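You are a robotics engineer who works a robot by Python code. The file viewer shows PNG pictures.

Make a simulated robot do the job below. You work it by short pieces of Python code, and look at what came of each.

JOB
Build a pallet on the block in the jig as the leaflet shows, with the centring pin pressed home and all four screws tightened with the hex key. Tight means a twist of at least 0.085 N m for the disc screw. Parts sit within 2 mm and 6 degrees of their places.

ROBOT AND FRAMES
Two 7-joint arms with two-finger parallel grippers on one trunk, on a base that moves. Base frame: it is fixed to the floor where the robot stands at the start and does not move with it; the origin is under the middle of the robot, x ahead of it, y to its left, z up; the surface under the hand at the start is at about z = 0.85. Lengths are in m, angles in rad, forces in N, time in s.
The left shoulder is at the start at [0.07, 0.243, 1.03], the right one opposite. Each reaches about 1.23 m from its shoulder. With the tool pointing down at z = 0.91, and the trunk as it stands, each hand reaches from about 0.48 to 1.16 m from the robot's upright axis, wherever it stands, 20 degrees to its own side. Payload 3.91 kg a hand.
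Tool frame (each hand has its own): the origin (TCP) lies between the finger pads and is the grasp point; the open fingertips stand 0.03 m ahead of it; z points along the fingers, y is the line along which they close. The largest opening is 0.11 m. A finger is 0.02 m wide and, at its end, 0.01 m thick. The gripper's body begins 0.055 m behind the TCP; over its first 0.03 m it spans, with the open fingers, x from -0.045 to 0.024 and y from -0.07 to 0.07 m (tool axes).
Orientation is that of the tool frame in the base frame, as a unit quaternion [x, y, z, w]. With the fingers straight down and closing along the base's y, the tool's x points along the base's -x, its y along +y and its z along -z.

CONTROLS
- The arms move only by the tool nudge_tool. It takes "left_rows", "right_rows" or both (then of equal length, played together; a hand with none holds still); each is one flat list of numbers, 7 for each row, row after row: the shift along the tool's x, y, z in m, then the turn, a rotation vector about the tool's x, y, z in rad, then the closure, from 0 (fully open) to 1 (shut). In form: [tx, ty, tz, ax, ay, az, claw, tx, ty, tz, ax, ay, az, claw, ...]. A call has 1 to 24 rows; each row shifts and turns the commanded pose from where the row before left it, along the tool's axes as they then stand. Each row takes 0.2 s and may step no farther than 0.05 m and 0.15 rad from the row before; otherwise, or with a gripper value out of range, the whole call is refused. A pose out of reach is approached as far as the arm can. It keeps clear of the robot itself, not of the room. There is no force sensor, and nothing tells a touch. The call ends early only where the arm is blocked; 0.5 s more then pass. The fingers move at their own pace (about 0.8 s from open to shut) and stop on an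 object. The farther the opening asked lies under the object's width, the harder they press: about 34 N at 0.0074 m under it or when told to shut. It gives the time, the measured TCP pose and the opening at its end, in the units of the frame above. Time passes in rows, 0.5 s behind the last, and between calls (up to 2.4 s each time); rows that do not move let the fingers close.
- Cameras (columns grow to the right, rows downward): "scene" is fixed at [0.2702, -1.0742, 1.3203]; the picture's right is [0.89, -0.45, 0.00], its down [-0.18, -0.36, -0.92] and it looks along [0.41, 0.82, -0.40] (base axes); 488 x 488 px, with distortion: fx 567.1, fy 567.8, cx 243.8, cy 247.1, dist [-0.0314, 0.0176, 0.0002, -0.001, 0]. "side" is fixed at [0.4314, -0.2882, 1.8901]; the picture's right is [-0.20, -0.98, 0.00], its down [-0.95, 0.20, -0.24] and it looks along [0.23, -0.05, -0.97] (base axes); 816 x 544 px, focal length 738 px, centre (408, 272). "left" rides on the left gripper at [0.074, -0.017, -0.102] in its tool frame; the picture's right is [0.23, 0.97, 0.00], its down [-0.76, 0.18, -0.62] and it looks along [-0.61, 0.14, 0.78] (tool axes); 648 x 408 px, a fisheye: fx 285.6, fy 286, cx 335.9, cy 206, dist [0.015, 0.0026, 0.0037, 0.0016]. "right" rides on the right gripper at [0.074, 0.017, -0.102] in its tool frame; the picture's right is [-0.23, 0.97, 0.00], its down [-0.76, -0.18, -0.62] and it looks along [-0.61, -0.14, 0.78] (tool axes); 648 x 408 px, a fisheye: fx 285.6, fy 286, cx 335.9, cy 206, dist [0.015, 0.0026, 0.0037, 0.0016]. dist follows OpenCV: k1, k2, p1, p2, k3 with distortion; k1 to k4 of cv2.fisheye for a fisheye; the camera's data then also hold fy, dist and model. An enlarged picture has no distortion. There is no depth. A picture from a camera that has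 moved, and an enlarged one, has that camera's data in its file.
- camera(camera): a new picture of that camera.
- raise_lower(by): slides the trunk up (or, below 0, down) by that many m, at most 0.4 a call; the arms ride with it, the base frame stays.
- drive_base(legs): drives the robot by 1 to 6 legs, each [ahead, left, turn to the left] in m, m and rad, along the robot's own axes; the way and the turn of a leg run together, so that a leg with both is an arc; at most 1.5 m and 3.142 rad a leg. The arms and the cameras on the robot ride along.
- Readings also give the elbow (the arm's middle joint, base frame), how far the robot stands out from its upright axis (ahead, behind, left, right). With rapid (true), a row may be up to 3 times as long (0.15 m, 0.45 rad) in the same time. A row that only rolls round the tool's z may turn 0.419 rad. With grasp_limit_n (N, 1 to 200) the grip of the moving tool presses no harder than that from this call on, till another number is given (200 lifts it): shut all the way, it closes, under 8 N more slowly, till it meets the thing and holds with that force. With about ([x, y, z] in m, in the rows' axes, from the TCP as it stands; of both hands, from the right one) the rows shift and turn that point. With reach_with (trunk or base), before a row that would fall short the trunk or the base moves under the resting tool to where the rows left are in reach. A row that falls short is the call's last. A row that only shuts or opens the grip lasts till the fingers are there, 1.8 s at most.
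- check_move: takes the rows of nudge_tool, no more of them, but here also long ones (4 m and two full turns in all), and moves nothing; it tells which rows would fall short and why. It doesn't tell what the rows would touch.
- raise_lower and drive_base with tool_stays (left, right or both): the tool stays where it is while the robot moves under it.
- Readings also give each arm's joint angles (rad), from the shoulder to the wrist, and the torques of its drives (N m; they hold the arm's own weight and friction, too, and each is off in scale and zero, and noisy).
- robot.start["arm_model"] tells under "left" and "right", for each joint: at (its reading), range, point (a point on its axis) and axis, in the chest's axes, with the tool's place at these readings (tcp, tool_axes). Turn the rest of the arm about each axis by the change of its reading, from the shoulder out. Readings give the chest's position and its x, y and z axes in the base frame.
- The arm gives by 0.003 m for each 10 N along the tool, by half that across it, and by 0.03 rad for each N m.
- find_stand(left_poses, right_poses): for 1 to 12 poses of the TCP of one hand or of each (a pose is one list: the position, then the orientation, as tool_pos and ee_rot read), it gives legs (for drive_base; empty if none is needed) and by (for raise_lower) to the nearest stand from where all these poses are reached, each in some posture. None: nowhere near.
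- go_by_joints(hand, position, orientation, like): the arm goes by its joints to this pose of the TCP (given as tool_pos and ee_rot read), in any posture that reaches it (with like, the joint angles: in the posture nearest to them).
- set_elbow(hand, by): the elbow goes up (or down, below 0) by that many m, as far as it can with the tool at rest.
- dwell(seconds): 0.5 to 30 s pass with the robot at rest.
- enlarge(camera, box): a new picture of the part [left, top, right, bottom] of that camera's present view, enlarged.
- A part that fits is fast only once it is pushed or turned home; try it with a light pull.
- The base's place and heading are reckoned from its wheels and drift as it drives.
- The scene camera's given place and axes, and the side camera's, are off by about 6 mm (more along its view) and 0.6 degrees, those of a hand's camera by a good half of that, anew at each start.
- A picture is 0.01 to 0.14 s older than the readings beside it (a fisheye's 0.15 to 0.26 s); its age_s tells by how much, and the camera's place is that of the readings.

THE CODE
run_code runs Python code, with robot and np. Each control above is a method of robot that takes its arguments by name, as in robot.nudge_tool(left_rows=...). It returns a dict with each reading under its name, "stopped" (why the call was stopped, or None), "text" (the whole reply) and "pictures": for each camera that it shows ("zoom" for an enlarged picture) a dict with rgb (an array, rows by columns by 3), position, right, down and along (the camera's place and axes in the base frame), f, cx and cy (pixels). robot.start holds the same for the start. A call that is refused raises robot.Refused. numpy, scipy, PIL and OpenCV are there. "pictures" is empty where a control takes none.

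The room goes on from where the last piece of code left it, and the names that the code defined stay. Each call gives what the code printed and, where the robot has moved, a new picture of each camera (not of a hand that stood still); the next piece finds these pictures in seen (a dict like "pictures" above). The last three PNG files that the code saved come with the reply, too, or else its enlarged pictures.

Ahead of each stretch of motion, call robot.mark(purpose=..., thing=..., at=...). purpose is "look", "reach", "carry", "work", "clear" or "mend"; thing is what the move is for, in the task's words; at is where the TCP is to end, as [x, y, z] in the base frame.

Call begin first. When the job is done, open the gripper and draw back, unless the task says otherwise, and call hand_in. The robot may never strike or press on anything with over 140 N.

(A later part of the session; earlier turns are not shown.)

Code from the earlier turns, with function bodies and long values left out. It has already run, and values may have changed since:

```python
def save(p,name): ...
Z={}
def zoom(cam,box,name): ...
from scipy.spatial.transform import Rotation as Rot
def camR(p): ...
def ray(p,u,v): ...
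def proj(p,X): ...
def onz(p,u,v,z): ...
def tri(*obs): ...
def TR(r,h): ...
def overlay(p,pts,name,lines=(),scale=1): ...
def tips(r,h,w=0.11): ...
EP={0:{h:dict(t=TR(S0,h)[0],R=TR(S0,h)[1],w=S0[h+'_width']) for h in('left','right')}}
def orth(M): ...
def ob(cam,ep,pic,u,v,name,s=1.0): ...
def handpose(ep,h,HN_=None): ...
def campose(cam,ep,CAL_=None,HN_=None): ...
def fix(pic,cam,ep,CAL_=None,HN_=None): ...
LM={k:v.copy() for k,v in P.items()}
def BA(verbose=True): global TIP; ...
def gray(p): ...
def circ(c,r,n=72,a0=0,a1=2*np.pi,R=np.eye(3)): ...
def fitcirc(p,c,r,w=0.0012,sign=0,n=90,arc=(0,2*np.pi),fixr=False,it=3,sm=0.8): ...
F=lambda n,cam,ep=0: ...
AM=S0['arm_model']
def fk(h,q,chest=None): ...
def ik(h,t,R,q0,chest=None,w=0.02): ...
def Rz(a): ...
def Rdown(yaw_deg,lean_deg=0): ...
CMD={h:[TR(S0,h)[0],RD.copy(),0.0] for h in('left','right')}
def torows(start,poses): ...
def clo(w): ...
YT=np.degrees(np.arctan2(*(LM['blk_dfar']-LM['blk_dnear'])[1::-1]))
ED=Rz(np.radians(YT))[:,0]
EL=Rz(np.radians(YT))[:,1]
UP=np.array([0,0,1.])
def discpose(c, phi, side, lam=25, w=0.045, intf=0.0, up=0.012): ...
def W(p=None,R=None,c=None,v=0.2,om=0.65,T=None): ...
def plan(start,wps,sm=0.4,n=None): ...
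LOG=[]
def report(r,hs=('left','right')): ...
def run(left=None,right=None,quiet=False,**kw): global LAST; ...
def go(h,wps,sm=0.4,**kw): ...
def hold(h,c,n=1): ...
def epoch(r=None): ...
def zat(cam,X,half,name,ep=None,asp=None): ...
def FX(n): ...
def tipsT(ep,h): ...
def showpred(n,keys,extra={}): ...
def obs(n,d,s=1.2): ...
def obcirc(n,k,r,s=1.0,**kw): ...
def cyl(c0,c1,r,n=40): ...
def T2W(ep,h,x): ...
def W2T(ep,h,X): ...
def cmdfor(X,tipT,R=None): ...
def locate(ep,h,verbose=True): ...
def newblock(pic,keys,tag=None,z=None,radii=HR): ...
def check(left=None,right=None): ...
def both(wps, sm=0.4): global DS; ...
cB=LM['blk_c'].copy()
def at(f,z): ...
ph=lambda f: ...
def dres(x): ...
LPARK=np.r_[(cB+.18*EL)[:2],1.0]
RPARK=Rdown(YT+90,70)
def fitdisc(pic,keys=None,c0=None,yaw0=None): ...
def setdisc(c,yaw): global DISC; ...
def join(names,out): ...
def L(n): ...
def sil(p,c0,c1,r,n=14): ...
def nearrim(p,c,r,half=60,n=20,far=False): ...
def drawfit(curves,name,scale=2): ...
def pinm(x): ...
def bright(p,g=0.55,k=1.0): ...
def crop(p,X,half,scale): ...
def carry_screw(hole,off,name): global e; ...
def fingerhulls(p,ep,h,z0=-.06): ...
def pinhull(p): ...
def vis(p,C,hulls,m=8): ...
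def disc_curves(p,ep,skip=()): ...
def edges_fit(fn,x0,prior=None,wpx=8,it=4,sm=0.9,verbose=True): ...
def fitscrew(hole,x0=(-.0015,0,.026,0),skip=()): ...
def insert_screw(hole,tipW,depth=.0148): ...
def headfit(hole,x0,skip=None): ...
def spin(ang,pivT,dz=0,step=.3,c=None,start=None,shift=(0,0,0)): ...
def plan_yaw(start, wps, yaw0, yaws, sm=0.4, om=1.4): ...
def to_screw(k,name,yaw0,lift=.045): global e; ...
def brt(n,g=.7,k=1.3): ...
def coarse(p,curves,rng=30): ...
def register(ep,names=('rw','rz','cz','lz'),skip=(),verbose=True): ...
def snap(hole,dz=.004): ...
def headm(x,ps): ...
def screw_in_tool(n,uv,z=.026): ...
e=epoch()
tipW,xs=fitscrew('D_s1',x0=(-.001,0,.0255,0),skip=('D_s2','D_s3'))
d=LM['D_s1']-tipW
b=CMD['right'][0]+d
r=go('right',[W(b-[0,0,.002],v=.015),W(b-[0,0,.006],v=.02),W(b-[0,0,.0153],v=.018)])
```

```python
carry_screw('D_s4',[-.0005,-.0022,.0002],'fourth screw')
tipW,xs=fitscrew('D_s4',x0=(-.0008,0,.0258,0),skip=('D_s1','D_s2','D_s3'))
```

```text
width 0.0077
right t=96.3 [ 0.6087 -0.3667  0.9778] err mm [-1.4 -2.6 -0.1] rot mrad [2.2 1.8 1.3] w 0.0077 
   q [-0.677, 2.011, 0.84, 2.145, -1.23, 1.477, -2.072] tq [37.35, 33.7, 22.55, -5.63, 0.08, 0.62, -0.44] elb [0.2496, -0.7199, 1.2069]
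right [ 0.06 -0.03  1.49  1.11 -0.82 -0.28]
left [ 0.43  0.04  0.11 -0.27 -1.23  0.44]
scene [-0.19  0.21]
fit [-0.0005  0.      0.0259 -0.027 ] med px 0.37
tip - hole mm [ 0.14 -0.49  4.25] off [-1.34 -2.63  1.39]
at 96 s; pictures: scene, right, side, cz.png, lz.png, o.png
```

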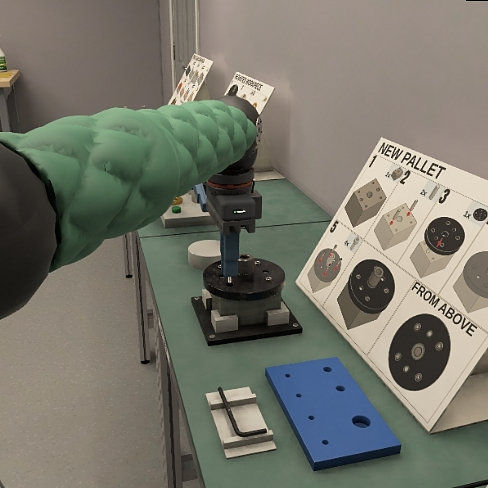

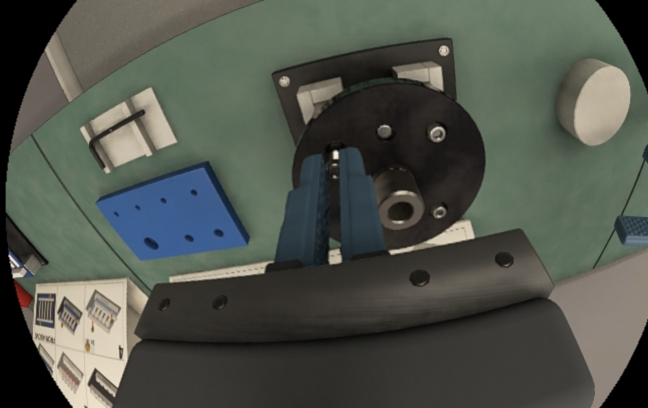

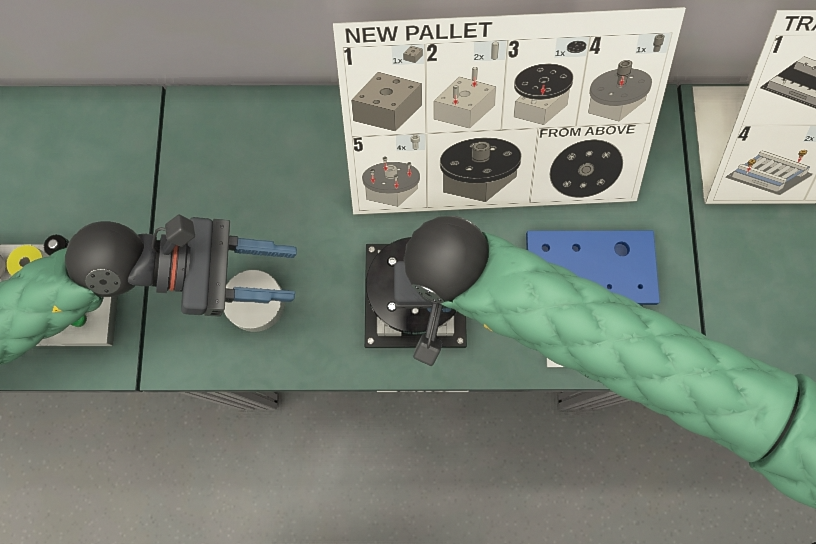

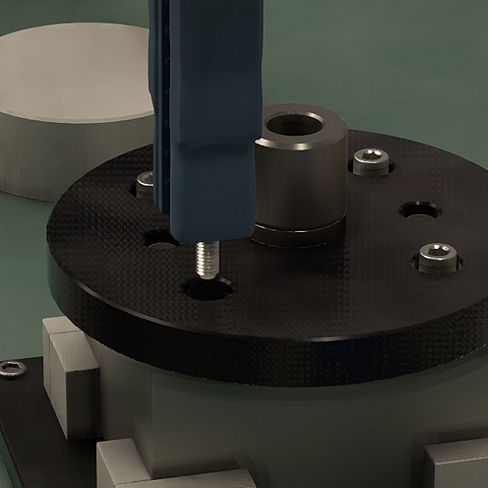

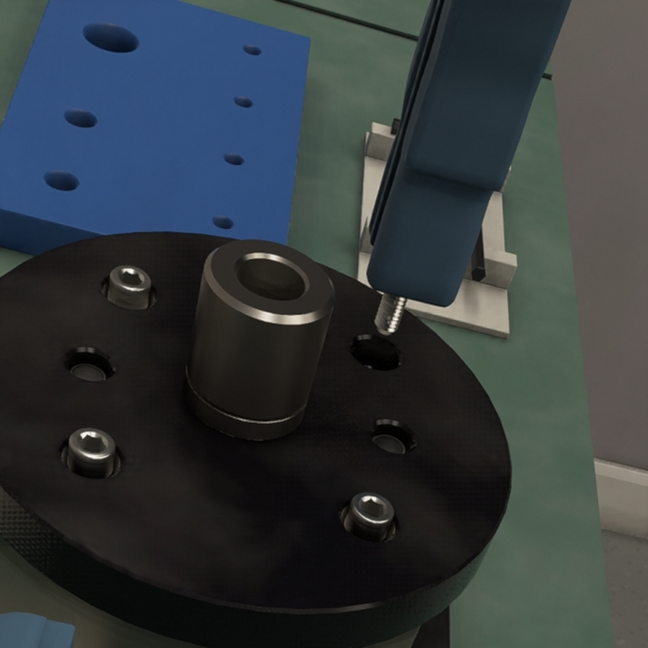

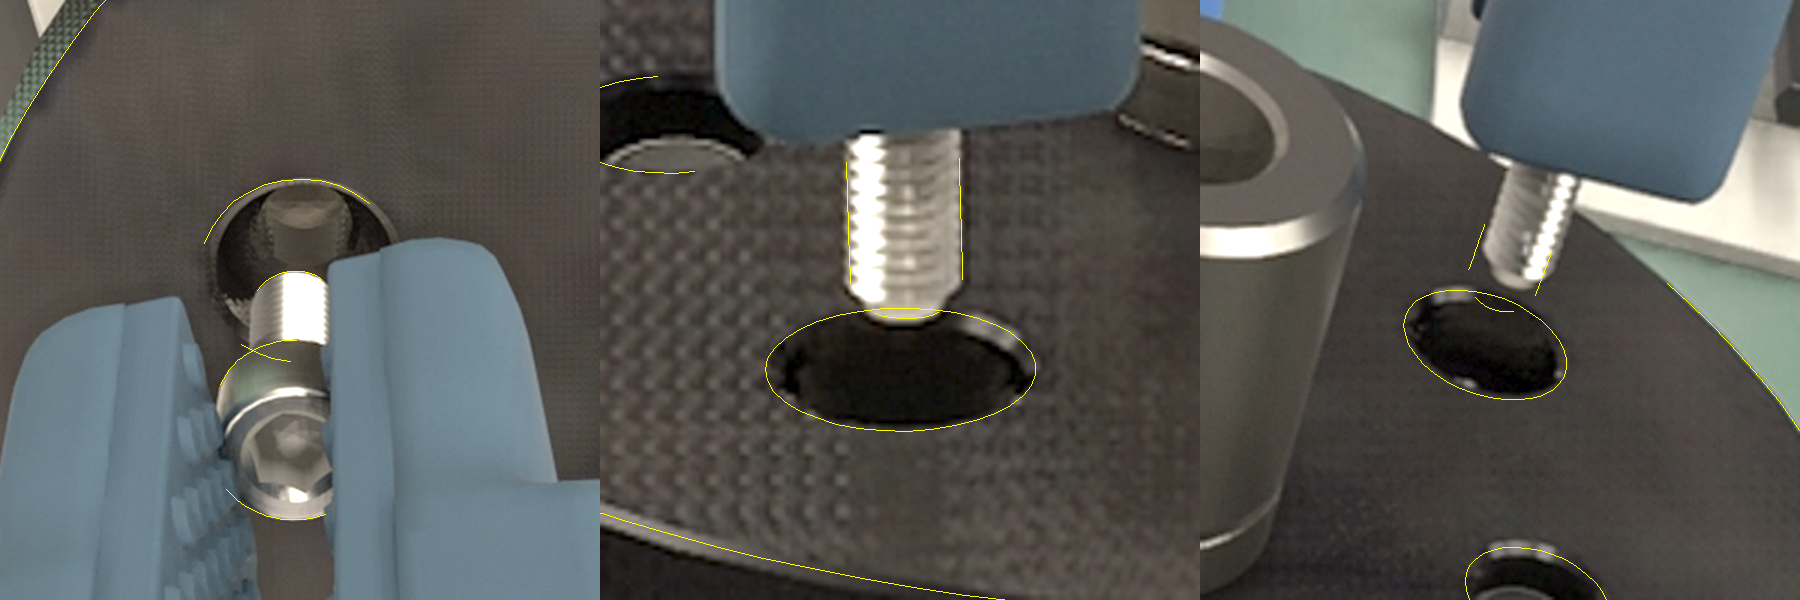

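```python
snap('D_s4'); print([Z[n]['age_s'] for n in('rz','cz','lz')])
tipW,xs=fitscrew('D_s4',x0=(-.0008,0,.0258,0),skip=('D_s1','D_s2','D_s3'))
```

```text
[0.184, 0.09, 0.203]
right [ 0.03  0.07  1.39  1.15 -0.87 -0.49]
left [ 0.45  0.08  0.15 -0.32 -1.3   0.43]
scene [-0.21  0.22]
fit [-0.0005 -0.      0.0259 -0.0288] med px 0.4
tip - hole mm [ 0.12 -0.4   4.14] off [-1.38 -2.53  1.29]
at 96 s; pictures: cz.png, lz.png, o.png
```

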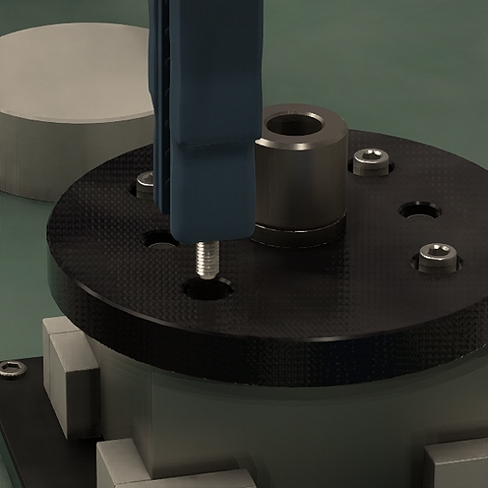

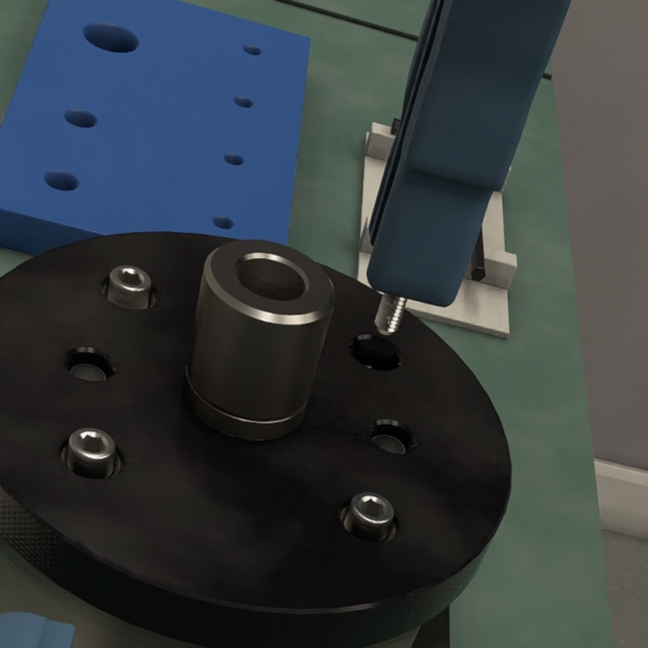

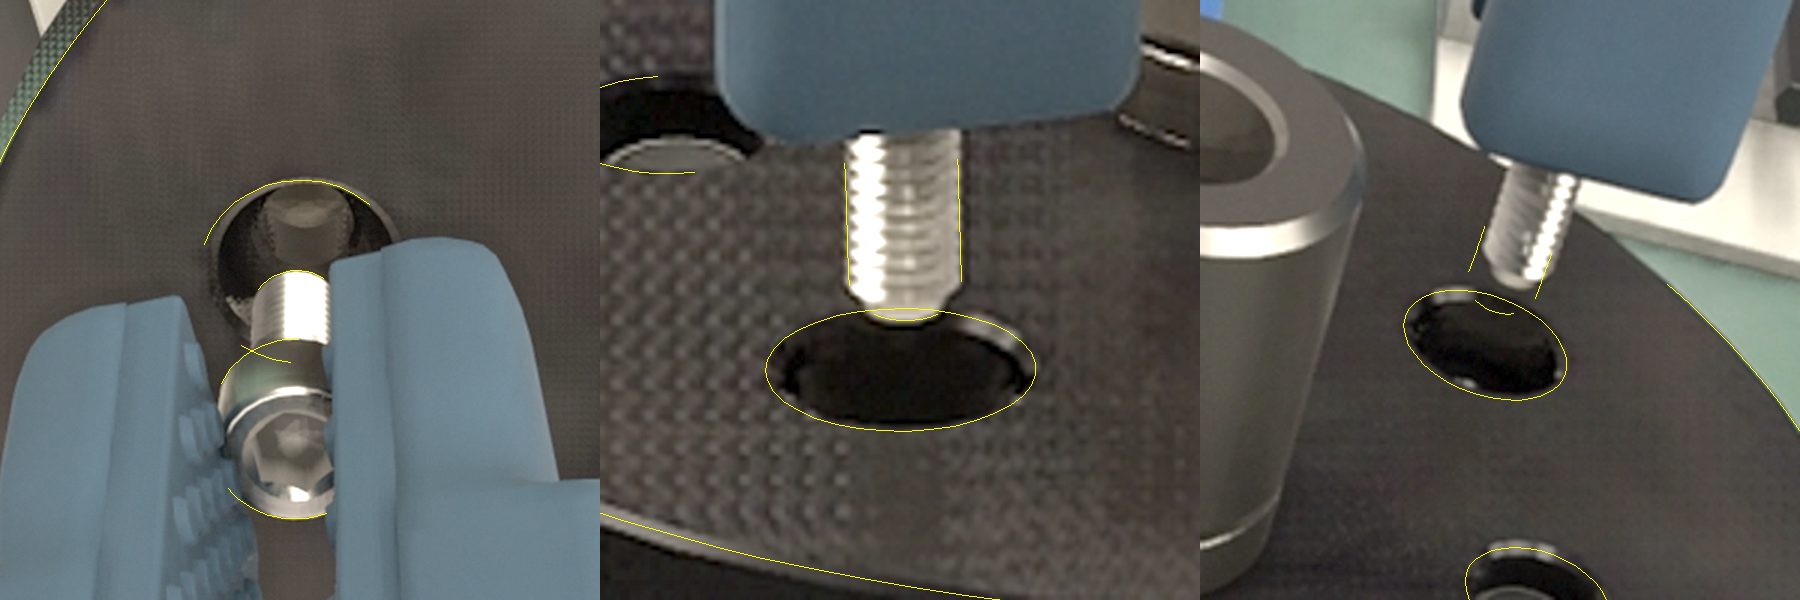

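```python
old={n:Z[n]['rgb'].copy() for n in('rz','cz','lz')}
r=robot.dwell(seconds=0.5); LAST=r; report(r); e=epoch(); snap('D_s4')
V=register(e,skip=('D_s1','D_s2','D_s3'))
ht,hR=handpose(e,'right'); w=EP[e]['right']['w']/2
box=[ht+np.array([[.0098,sy*(w+.0007),.03],[-.0098,sy*(w+.0007),.03],[-.0098,sy*(w+.01),.03],[.0098,sy*(w+.01),.03],[.0098,sy*(w+.0007),.03]])@hR.T for sy in(1,-1)]
cs=[]
for n,hh in(('rz',200),('cz',60),('lz',100)):
    q=bright(crop(V[n],LM['D_s4']+[0,0,.008],hh,600/(2*hh)),.7,1.5); cs+=[(q,b) for b in box]+[(q,circ(LM['D_s4'],.007))]
drawfit(cs,'o',1)
```

```text
left t=96.8 [ 0.681  -0.1661  1.0011] err mm [-2.1  0.7  1.1] rot mrad [ 1.9  2.9 -2.3] w 0.0461 
   q [1.353, 0.49, -1.21, 1.864, -1.066, 0.785, -0.642] tq [46.82, 2.01, 23.65, -8.65, 0.23, -1.66, -0.85] elb [0.5567, 0.4664, 0.9306]
right t=96.8 [ 0.6087 -0.3667  0.9782] err mm [-1.4 -2.6  0.3] rot mrad [4.4 3.6 3.3] w 0.0077 
   q [-0.677, 2.009, 0.84, 2.145, -1.23, 1.477, -2.072] tq [36.08, 33.74, 21.36, -5.7, 0.1, 0.82, -0.44] elb [0.2496, -0.7199, 1.2069]
right [ 0.6   0.6   0.22  0.88 -0.86 -0.73]
left [ 0.52 -0.18  0.27 -0.53 -1.18  0.84]
scene [-0.21  0.22]
at 97 s; pictures: scene, side, cz.png, lz.png, o.png
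```

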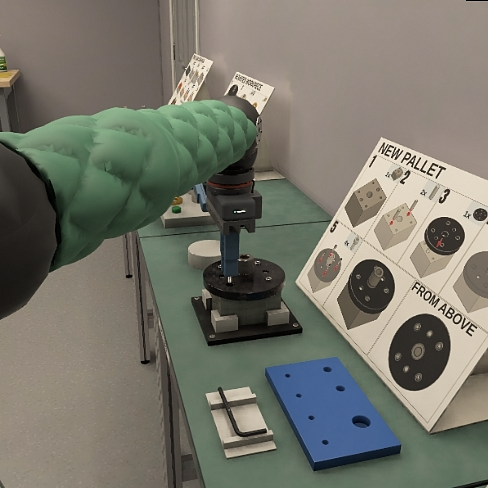

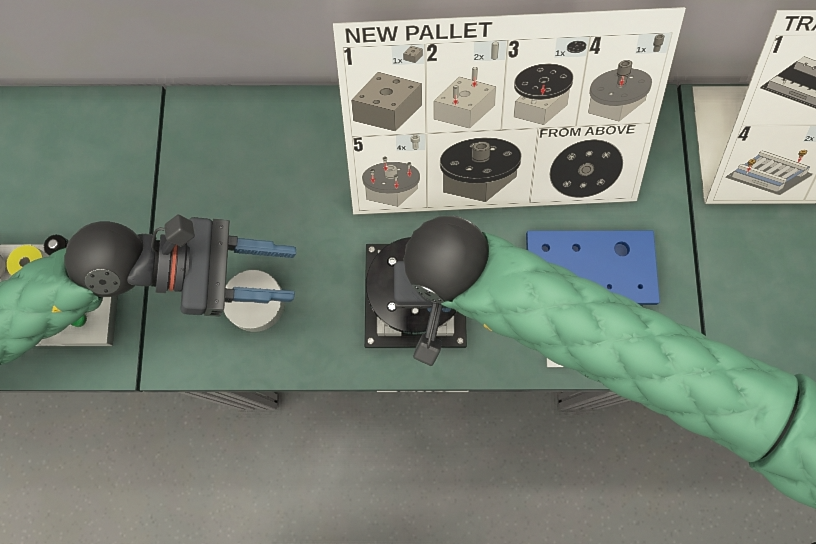

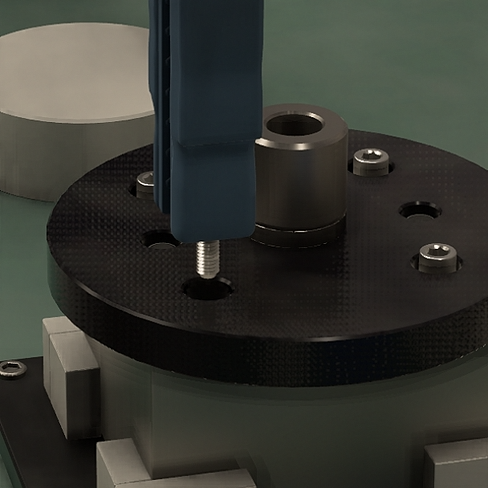

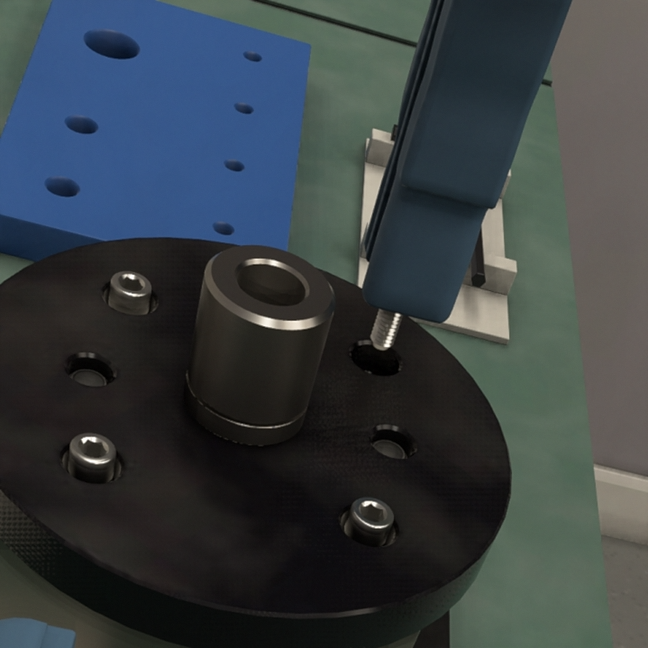

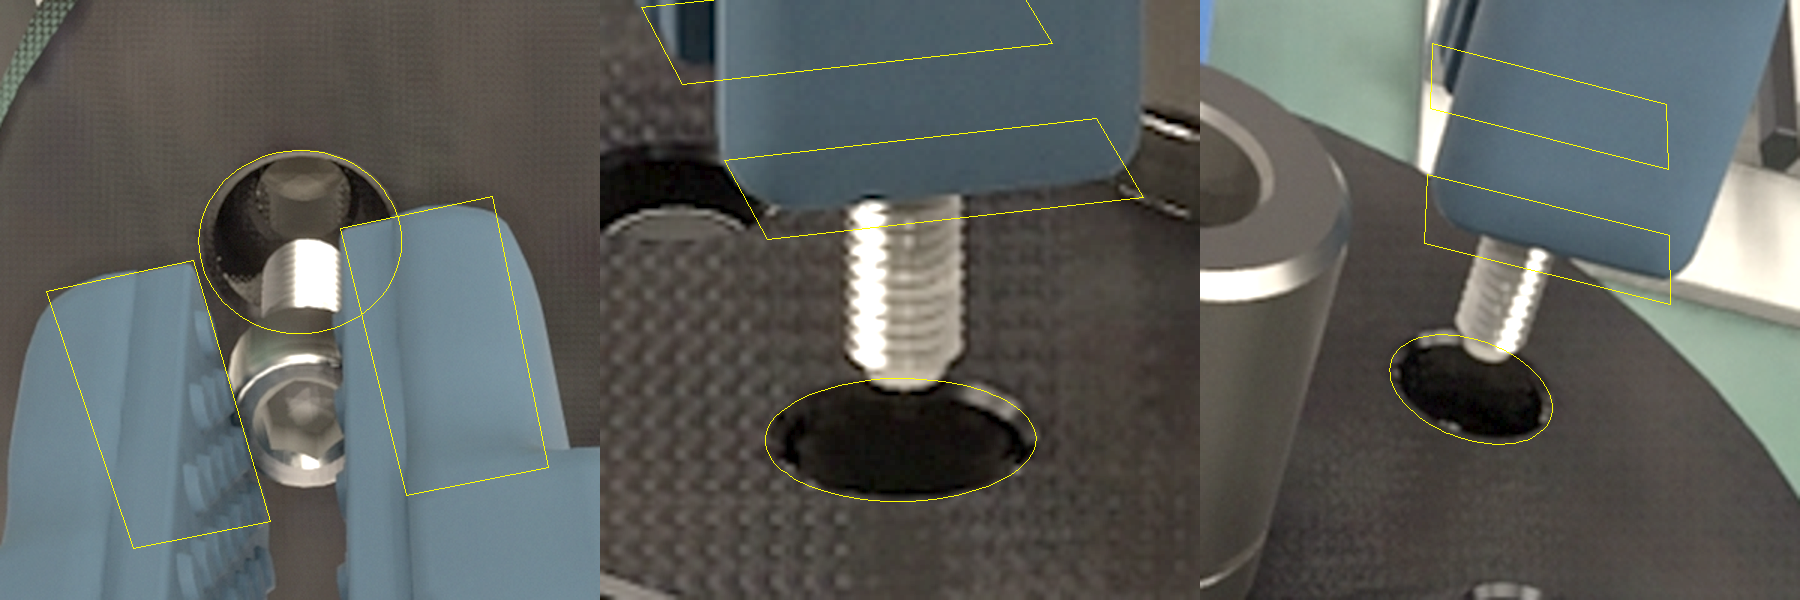

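```python
SB=insert_screw('D_s4',LM['D_s4']+[.0002,0,.0042],depth=.015)
if abs(TR(LAST,'right')[0][2]-CMD['right'][0][2])<.0035:
    robot.mark(purpose='clear',thing='fourth screw',at=(CMD['right'][0]+[0,0,.05]).tolist())
    run(right=hold('right',clo(.021)),quiet=True)
for n,c in(('s_key','side'),('c_key','scene'),('r_tray','right')): Z[n].update(cam=c,ep=0)
sk,ck,rk=FX('s_key'),FX('c_key'),FX('r_tray')
print('tipL',tri((sk,207,311.5),(ck,132,68),(rk,482,144.5)),'tipS',tri((sk,591,160),(ck,386,299),(rk,213,254)))
print('5',tri((sk,412.5,305.5),(ck,184.5,188),(rk,343.5,154)))
print('rail',tri((sk,282,386),(ck,81,139),(rk,432,91.5)),tri((sk,315,386),(ck,88,160),(rk,409,92)),tri((sk,591,385),(ck,150,346)),tri((sk,623,385),(ck,158,374)))
print('plate',tri((sk,668,390),(ck,170,449),(rk,160,91)))
ZK=.8673
ka=onz(sk,207,311.5,ZK); kb=onz(sk,560,302,ZK); ks0=onz(sk,598,250,ZK); ks1=onz(sk,591,160,ZK)
ku=(kb-ka)/np.linalg.norm(kb-ka); kv=(ks1-ks0)/np.linalg.norm(ks1-ks0); t_=np.linalg.lstsq(np.c_[ku,-kv],ks0-ka,rcond=None)[0]; kc=ka+ku*t_[0]
print(ka,kc,ks1,'long',t_[0],'short',np.linalg.norm(ks1-kc),'yaw',np.degrees(np.arctan2(ku[1],ku[0])),np.degrees(np.arctan2(kv[1],kv[0])))
for u in(270,310,580,615): print('rail edge at',(onz(sk,u,308,.865)-ka)@ku)
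def simik(h,q,poses,chest=None,Wt=None):
    q=np.array(q,float); t0,R0_,_,_=fk(h,q,chest); dt=t0-poses[0][0]; out=[]; rg=np.array(AM[h]['range'])
    for p,R,*_ in poses:
        for _ in range(4):
            t,Q,pts,ax=fk(h,q,chest); J=np.r_[np.cross(ax,t-pts).T,ax.T]; er=np.r_[p+dt-t,Rot.from_matrix(R@Q.T).as_rotvec()]
            q=q+J.T@np.linalg.solve(J@J.T+1e-6*np.eye(6),er)
        out.append((q.copy(),fk(h,q,chest)[2][3]))
    return out
i=[k for k,(c,r_) in enumerate(LOG) if abs(r_['t']-36.3)<.2][0]; c,r_=LOG[i]
ps=[tuple(c['left'])]+plan(c['left'],[W(c['left'][0]+.04*EL+[0,0,.04]),W(LPARK,RPARK)])
o=simik('left',r_['left_joint angles'],ps); print(o[-1],LAST['left_joint angles'],LAST['left_elbow'])
```

```text
right t=98.6 [ 0.6078 -0.3657  0.9591] err mm [-2.1 -1.6  0.4] rot mrad [ 0.2  2.  -0.7] w 0.0077 
   q [-0.695, 2.011, 0.82, 2.157, -1.257, 1.449, -2.065] tq [35.57, 37.63, 24.21, -3.65, 1.07, -0.62, -0.34] elb [0.2527, -0.717, 1.2045]
tipL (array([ 0.5218, -0.517 ,  0.8675]), array([0.0001, 0.0002, 0.0002])) tipS (array([ 0.538 , -0.6137,  0.8663]), array([0.0003, 0.0001, 0.0004]))
5 (array([ 0.5135, -0.5635,  0.8686]), array([0.0003, 0.0002, 0.0004]))
rail (array([ 0.5021, -0.5309,  0.863 ]), array([0.0003, 0.0002, 0.0005])) (array([ 0.5006, -0.5384,  0.8628]), array([0.0004, 0.0002, 0.0005])) (array([ 0.4875, -0.6004,  0.8627]), array([0., 0.])) (array([ 0.4859, -0.6079,  0.8618]), array([0.0001, 0.0001]))
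plate (array([ 0.4832, -0.6205,  0.8532]), array([0.    , 0.0005, 0.0006]))
[ 0.5218 -0.5171  0.8673] [ 0.5054 -0.6068  0.8673] [ 0.5375 -0.6133  0.8673] long 0.09117358953782284 short 0.03283361480392912 yaw -100.41147571680247 -11.444402687088445
rail edge at 0.01506852010407583
rail edge at 0.0243022358307533
rail edge at 0.08661762369001819
rail edge at 0.09469398955834345
(array([ 1.3474,  0.4959, -1.212 ,  1.8627, -1.0585,  0.7875, -0.648 ]), array([0.5532, 0.4692, 0.9343])) [1.353, 0.49, -1.21, 1.864, -1.066, 0.785, -0.642] [0.5545, 0.4689, 0.9311]
at 99 s; pictures: scene, right, side
```

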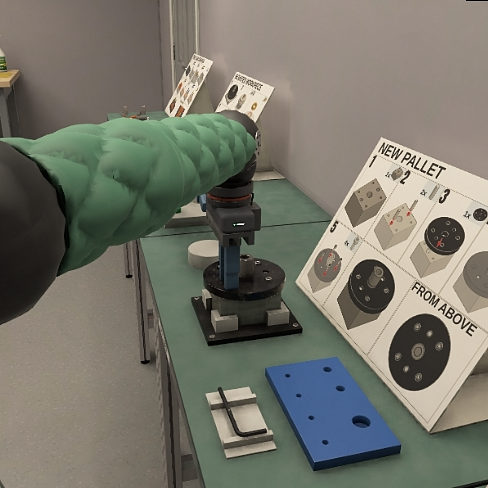

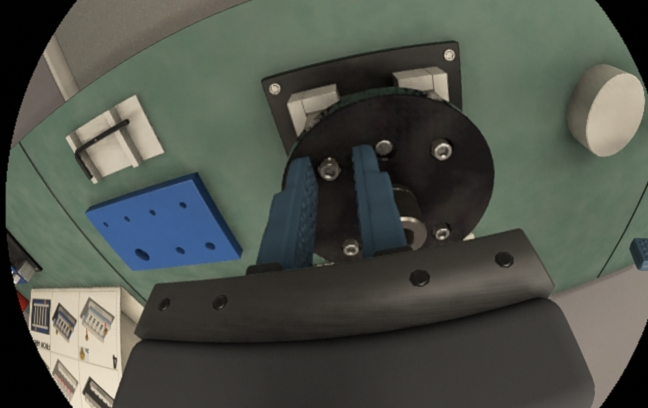

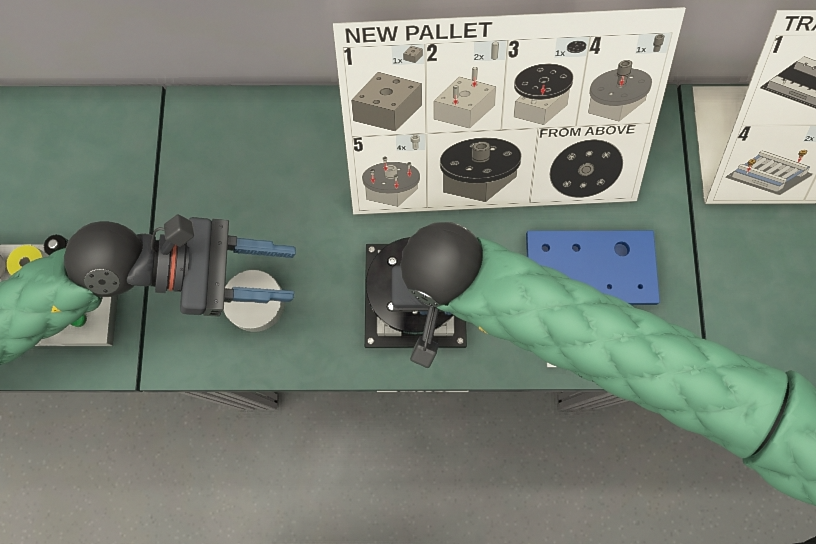

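```python
ZK=.8662; ka=onz(sk,207,311.5,ZK); kc=ka+ku*.0912; YK=np.degrees(np.arctan2(-ku[1],-ku[0]))
CHn=(np.array(LAST['chest position']),orth(np.array(LAST['chest axes']).T))
def keyframe(R_,tip):  # key frame: origin at the long arm's tip, z along the long arm toward the tip, x opposite to the short arm
    return R_,tip
KZ=-ku; KX=-np.cross(UP,ku)*np.sign(np.cross(UP,ku)@kv); KR=np.c_[KX,np.cross(KZ,KX),KZ]; print(KR,YK)
def clear(h,o,poses):
    m=9
    for (q,el) in o:
        pts=fk(h,q,CHn)[2]
        for P_,r_ in [(pts[3],.085)]+[(pts[3]+(pts[5]-pts[3])*f,.06) for f in(.25,.5,.75,1)]:
            d=np.array([max(.568-P_@ED,0),max(P_[2]-.85,0)]); m=min(m,np.linalg.norm(d)-r_,np.linalg.norm(P_-(LM['D_c']+[0,0,.0]))-.066-r_)
    return m
GS=.043
def leftpick(lean,dz=0):
    R=Rdown(YK,lean); return ka+ku*GS+[0,0,dz]-R@np.array([0,0,.024]),R
for lean in(15,20,25,30):
    p,R=leftpick(lean)
    A=plan(CMD['left'],[W(np.r_[(cB-.08*ED+.05*EL)[:2],1.03],Rdown(YK,45)),W(p+[0,0,.06]+.02*EL,R),W(p)])
    o=simik('left',LAST['left_joint angles'],[tuple(CMD['left'])]+A,CHn); print(lean,o[-1][0].round(2),o[-1][1].round(3),'min q2',min(q[1] for q,_ in o).round(2),'clear',round(clear('left',o,A),3))
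    for K,lh in(([.50,-.42,1.08],80),([.50,-.45,1.10],75),([.53,-.43,1.08],70)):
        Rh=Rdown(YK,lh); B=plan((p,R,1),[W(p+[0,0,.04]),W(np.array(K)-Rh@np.array([0,0,.024]),Rh)]); o2=simik('left',o[-1][0],[(p,R)]+B,CHn)
        print('   ',K,lh,o2[-1][0].round(2),o2[-1][1].round(3),round(clear('left',o2,B),3))
```

```text
[[-0.9835  0.      0.1807]
 [ 0.1807  0.      0.9835]
 [-0.      1.     -0.    ]] 79.58852428319753
15 [ 1.83 -0.41 -1.68  1.32 -1.27  1.17 -0.07] [ 0.539 -0.002  1.141] min q2 -0.41 clear 0.058
    [0.5, -0.42, 1.08] 80 [ 1.61  0.13 -1.41  1.94 -1.67  0.33  0.19] [0.612 0.281 1.048] 0.085
    [0.5, -0.45, 1.1] 75 [ 1.67  0.07 -1.39  1.86 -1.57  0.42  0.15] [0.611 0.247 1.081] 0.085
    [0.53, -0.43, 1.08] 70 [ 1.65  0.1  -1.38  1.84 -1.45  0.52  0.01] [0.611 0.264 1.071] 0.085
20 [ 1.8  -0.37 -1.67  1.37 -1.3   1.09 -0.05] [0.551 0.015 1.132] min q2 -0.37 clear 0.058
    [0.5, -0.42, 1.08] 80 [ 1.6   0.13 -1.4   1.94 -1.67  0.33  0.19] [0.612 0.281 1.047] 0.075
    [0.5, -0.45, 1.1] 75 [ 1.66  0.07 -1.39  1.86 -1.57  0.42  0.15] [0.611 0.246 1.08 ] 0.075
    [0.53, -0.43, 1.08] 70 [ 1.65  0.1  -1.38  1.84 -1.45  0.52  0.01] [0.611 0.264 1.071] 0.075
25 [ 1.77 -0.34 -1.66  1.41 -1.34  1.01 -0.04] [0.561 0.032 1.121] min q2 -0.34 clear 0.058
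    [0.5, -0.42, 1.08] 80 [ 1.6   0.13 -1.4   1.94 -1.67  0.33  0.19] [0.612 0.281 1.046] 0.065
    [0.5, -0.45, 1.1] 75 [ 1.66  0.07 -1.39  1.86 -1.57  0.42  0.15] [0.611 0.246 1.08 ] 0.065
    [0.53, -0.43, 1.08] 70 [ 1.64  0.1  -1.38  1.84 -1.45  0.52  0.01] [0.612 0.263 1.07 ] 0.065
30 [ 1.75 -0.3  -1.66  1.45 -1.38  0.94 -0.02] [0.57  0.048 1.109] min q2 -0.3 clear 0.055
    [0.5, -0.42, 1.08] 80 [ 1.6   0.13 -1.4   1.94 -1.67  0.33  0.19] [0.612 0.281 1.045] 0.055
    [0.5, -0.45, 1.1] 75 [ 1.66  0.07 -1.38  1.86 -1.57  0.43  0.15] [0.611 0.246 1.078] 0.055
    [0.53, -0.43, 1.08] 70 [ 1.64  0.1  -1.38  1.84 -1.45  0.53  0.01] [0.612 0.263 1.069] 0.055
at 99 s; pictures: none, as the robot has not moved
```

```python
def leftpick(lean=25,dz=0):
    R=Rdown(YK,lean); return ka+ku*GS+[0,0,dz]-R@np.array([0,0,.0235]),R
pk,Rk=leftpick(); OFL=np.array([-.001,.001,.001])
KH=np.array([.53,-.43,1.09]); Rh=Rdown(YK,80); ph_=KH-Rh@np.array([0,0,.0235])
KRh=Rh@Rk.T@KR; kcH=ph_+Rh@Rk.T@(kc-pk); print(KRh,kcH)
ZC=.008
prw=kcH-KRh[:,2]*(ZC+.15); print(prw)
p0=CMD['right'][0].copy()
B=plan(CMD['right'],[W(p0+[0,0,.05],v=.1),W(prw,KRh,clo(.03))])
A=plan(CMD['left'],[W(T=.7),W(np.r_[(cB-.08*ED+.05*EL)[:2],1.03],Rdown(YK,45),clo(.035)),W(pk-OFL+[0,0,.07]+.02*EL,Rk,clo(.026)),W(pk-OFL+[0,0,.02],v=.12),W(pk-OFL,v=.04),W(T=.2)])
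o=simik('right',LAST['right_joint angles'],[tuple(CMD['right'])]+B+[(kcH-KRh[:,2]*ZC,KRh)],CHn); print(len(A),len(B),o[-2],o[-1])
if check(A,B):
    robot.mark(purpose='reach',thing='hex key',at=pk.tolist())
    r=run(A,B); e=epoch()
    zat('left',ka+ku*.05,95,'l30'); zat('scene',ka+ku*.045,41,'c30'); zat('side',LM['D_c'],46,'s30')
    showpred('l30',[],{'ka':ka,'kc':kc,**tipsT(e,'left')}); showpred('c30',[],tipsT(e,'left'))
```

```text
[[-0.9835  0.148   0.1037]
 [ 0.1807  0.8057  0.5641]
 [ 0.      0.5736 -0.8192]] [ 0.525  -0.4572  1.1295]
[ 0.5086 -0.5463  1.2589]
22 13 (array([-0.3323,  1.67  ,  1.0643,  1.8098, -0.7361,  1.8277, -2.2999]), array([ 0.1172, -0.7747,  1.1014])) (array([-0.4237,  1.6045,  0.9826,  2.0587, -0.8304,  1.5851, -2.2666]), array([ 0.1111, -0.7793,  1.0624]))
check: every row is in reach
left t=104.1 [ 0.5153 -0.5499  0.8871] err mm [-1.7  1.   0.6] rot mrad [ 2.5 -0.6  3.3] w 0.0262 
   q [1.77, -0.328, -1.656, 1.415, -1.358, 1.014, -0.03] tq [41.0, 8.93, 24.59, -13.08, -0.06, -1.17, -0.78] elb [0.5611, 0.0349, 1.12]
right t=104.1 [ 0.5085 -0.5469  1.2603] err mm [-0.1 -0.6  1.4] rot mrad [ 1.1  2.6 -0.1] w 0.0298 
   q [-0.3, 1.688, 1.031, 1.815, -0.731, 1.813, -2.295] tq [22.02, 58.63, 18.55, -3.81, 0.63, 0.22, -0.39] elb [0.1147, -0.7747, 1.1072]
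l30 ka 266.0 629.7
l30 kc 379.2 85.8
l30 T:left:1:1 411.4 339.9
l30 T:left:1:-1 380.7 433.1
l30 T:left:-1:1 249.8 306.2
l30 T:left:-1:-1 230.8 404.4
c30 T:left:1:1 186.1 296.6
c30 T:left:1:-1 165.7 273.6
c30 T:left:-1:1 315.9 271.3
c30 T:left:-1:-1 292.2 249.2
at 104 s; pictures: scene, right, left, side, l30.png, c30.png, s30.png
```

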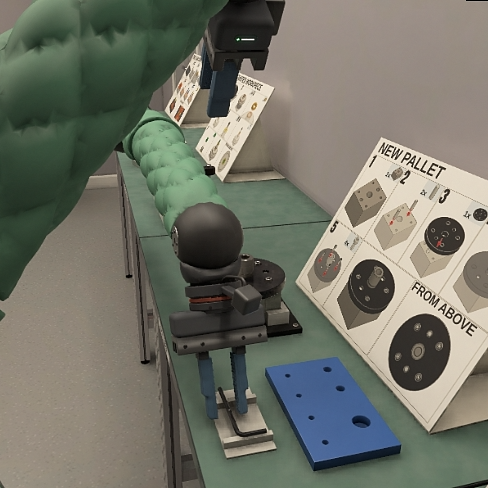

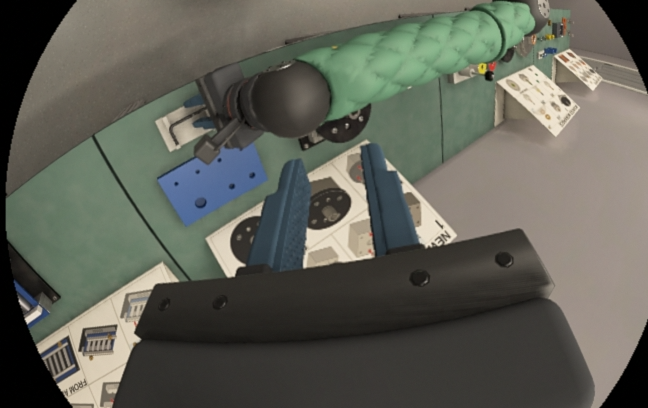

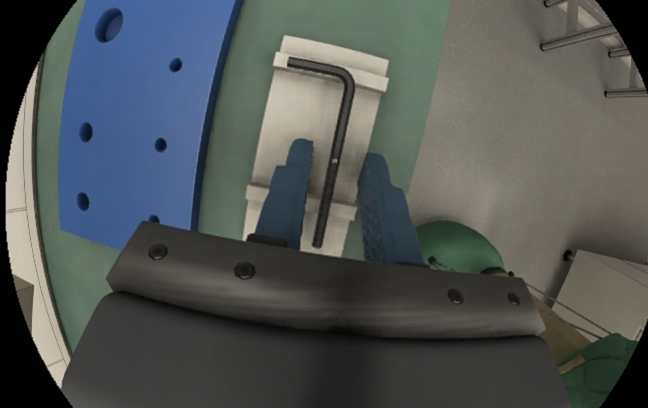

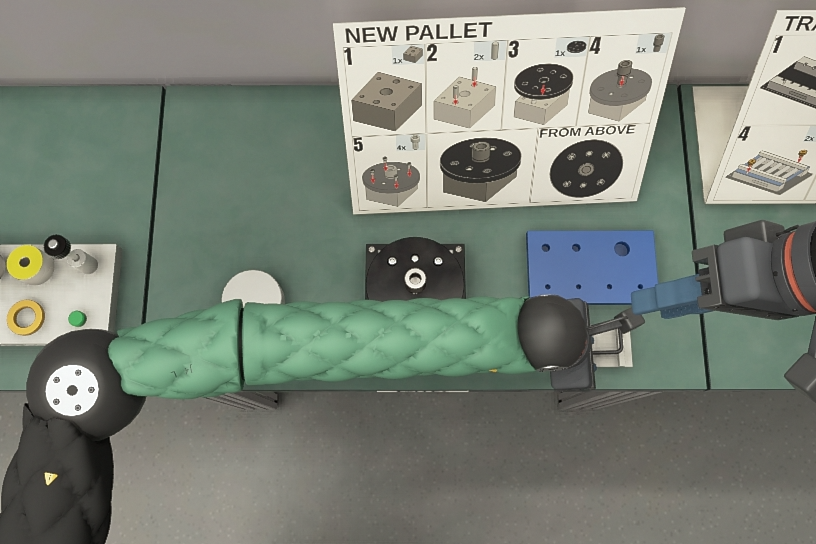

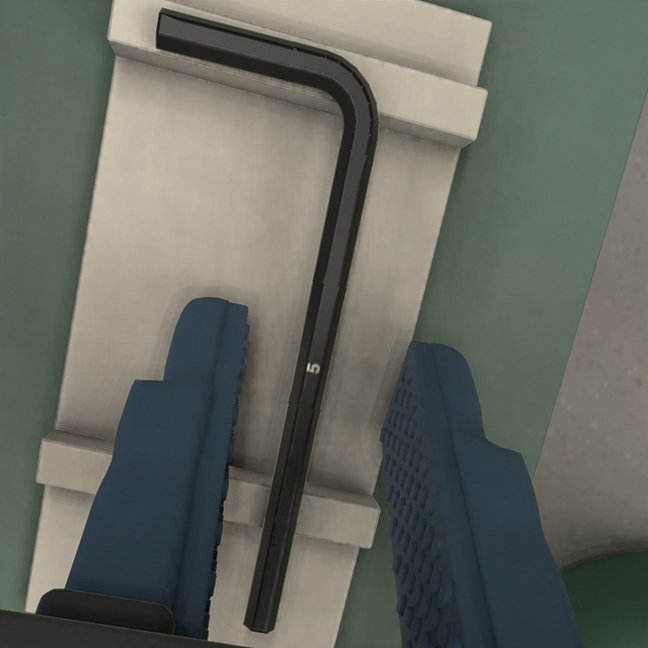

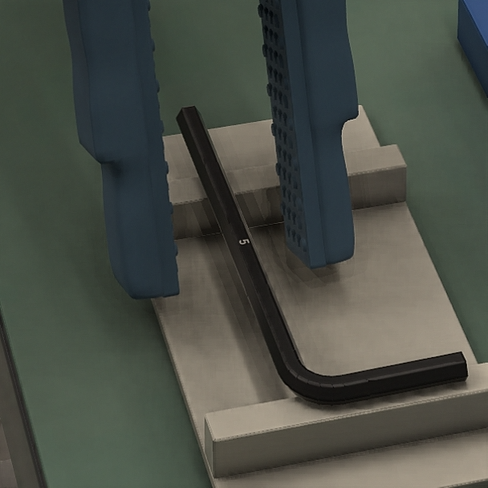

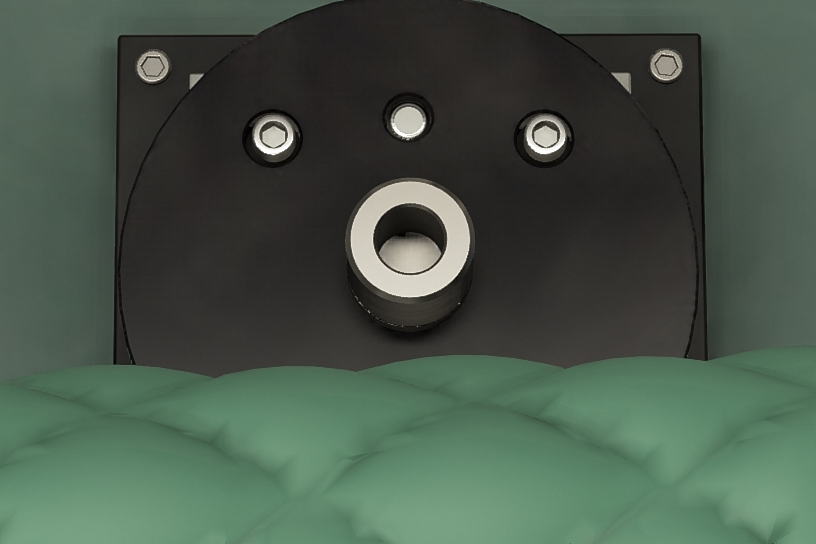

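```python
r=run(left=hold('left',1.0,1)); LPICK=[np.copy(x) for x in CMD['left']]
robot.mark(purpose='carry',thing='hex key, to the right hand',at=ph_.tolist())
A=plan(CMD['left'],[W(CMD['left'][0]+[0,0,.03],v=.06),W(ph_-OFL,Rh,v=.15,om=.6),W(T=.3)])
if check(A):
    r=run(A); e=epoch()
    zat('left',kcH*.7+KH*.3,100,'l31'); zat('right',kcH*.5+KH*.5,60,'r31'); zat('side',kcH*.5+KH*.5,46,'s31'); zat('scene',kcH*.5+KH*.5,60,'c31')
    join(['l31','r31'],'o'); join(['s31','c31'],'o2')
```

```text
left t=104.6 [ 0.5147 -0.55    0.8877] err mm [-2.3  0.9  1.2] rot mrad [4.3 0.3 1.7] w 0.0044 
   q [1.77, -0.33, -1.655, 1.414, -1.356, 1.016, -0.031] tq [43.75, 9.25, 22.5, -12.64, -0.03, -0.98, -0.71] elb [0.5611, 0.0349, 1.12]
check: every row is in reach
left t=108.0 [ 0.5334 -0.408   1.0942] err mm [-1.8  0.2  1.1] rot mrad [-1.2  3.9  1.1] w 0.0044 
   q [1.573, 0.117, -1.354, 1.864, -1.515, 0.374, 0.003] tq [46.67, 3.22, 24.65, -9.7, -0.11, -1.94, -0.78] elb [0.6101, 0.267, 1.0278]
at 108 s; pictures: scene, left, side, c31.png, o.png, o2.png
```

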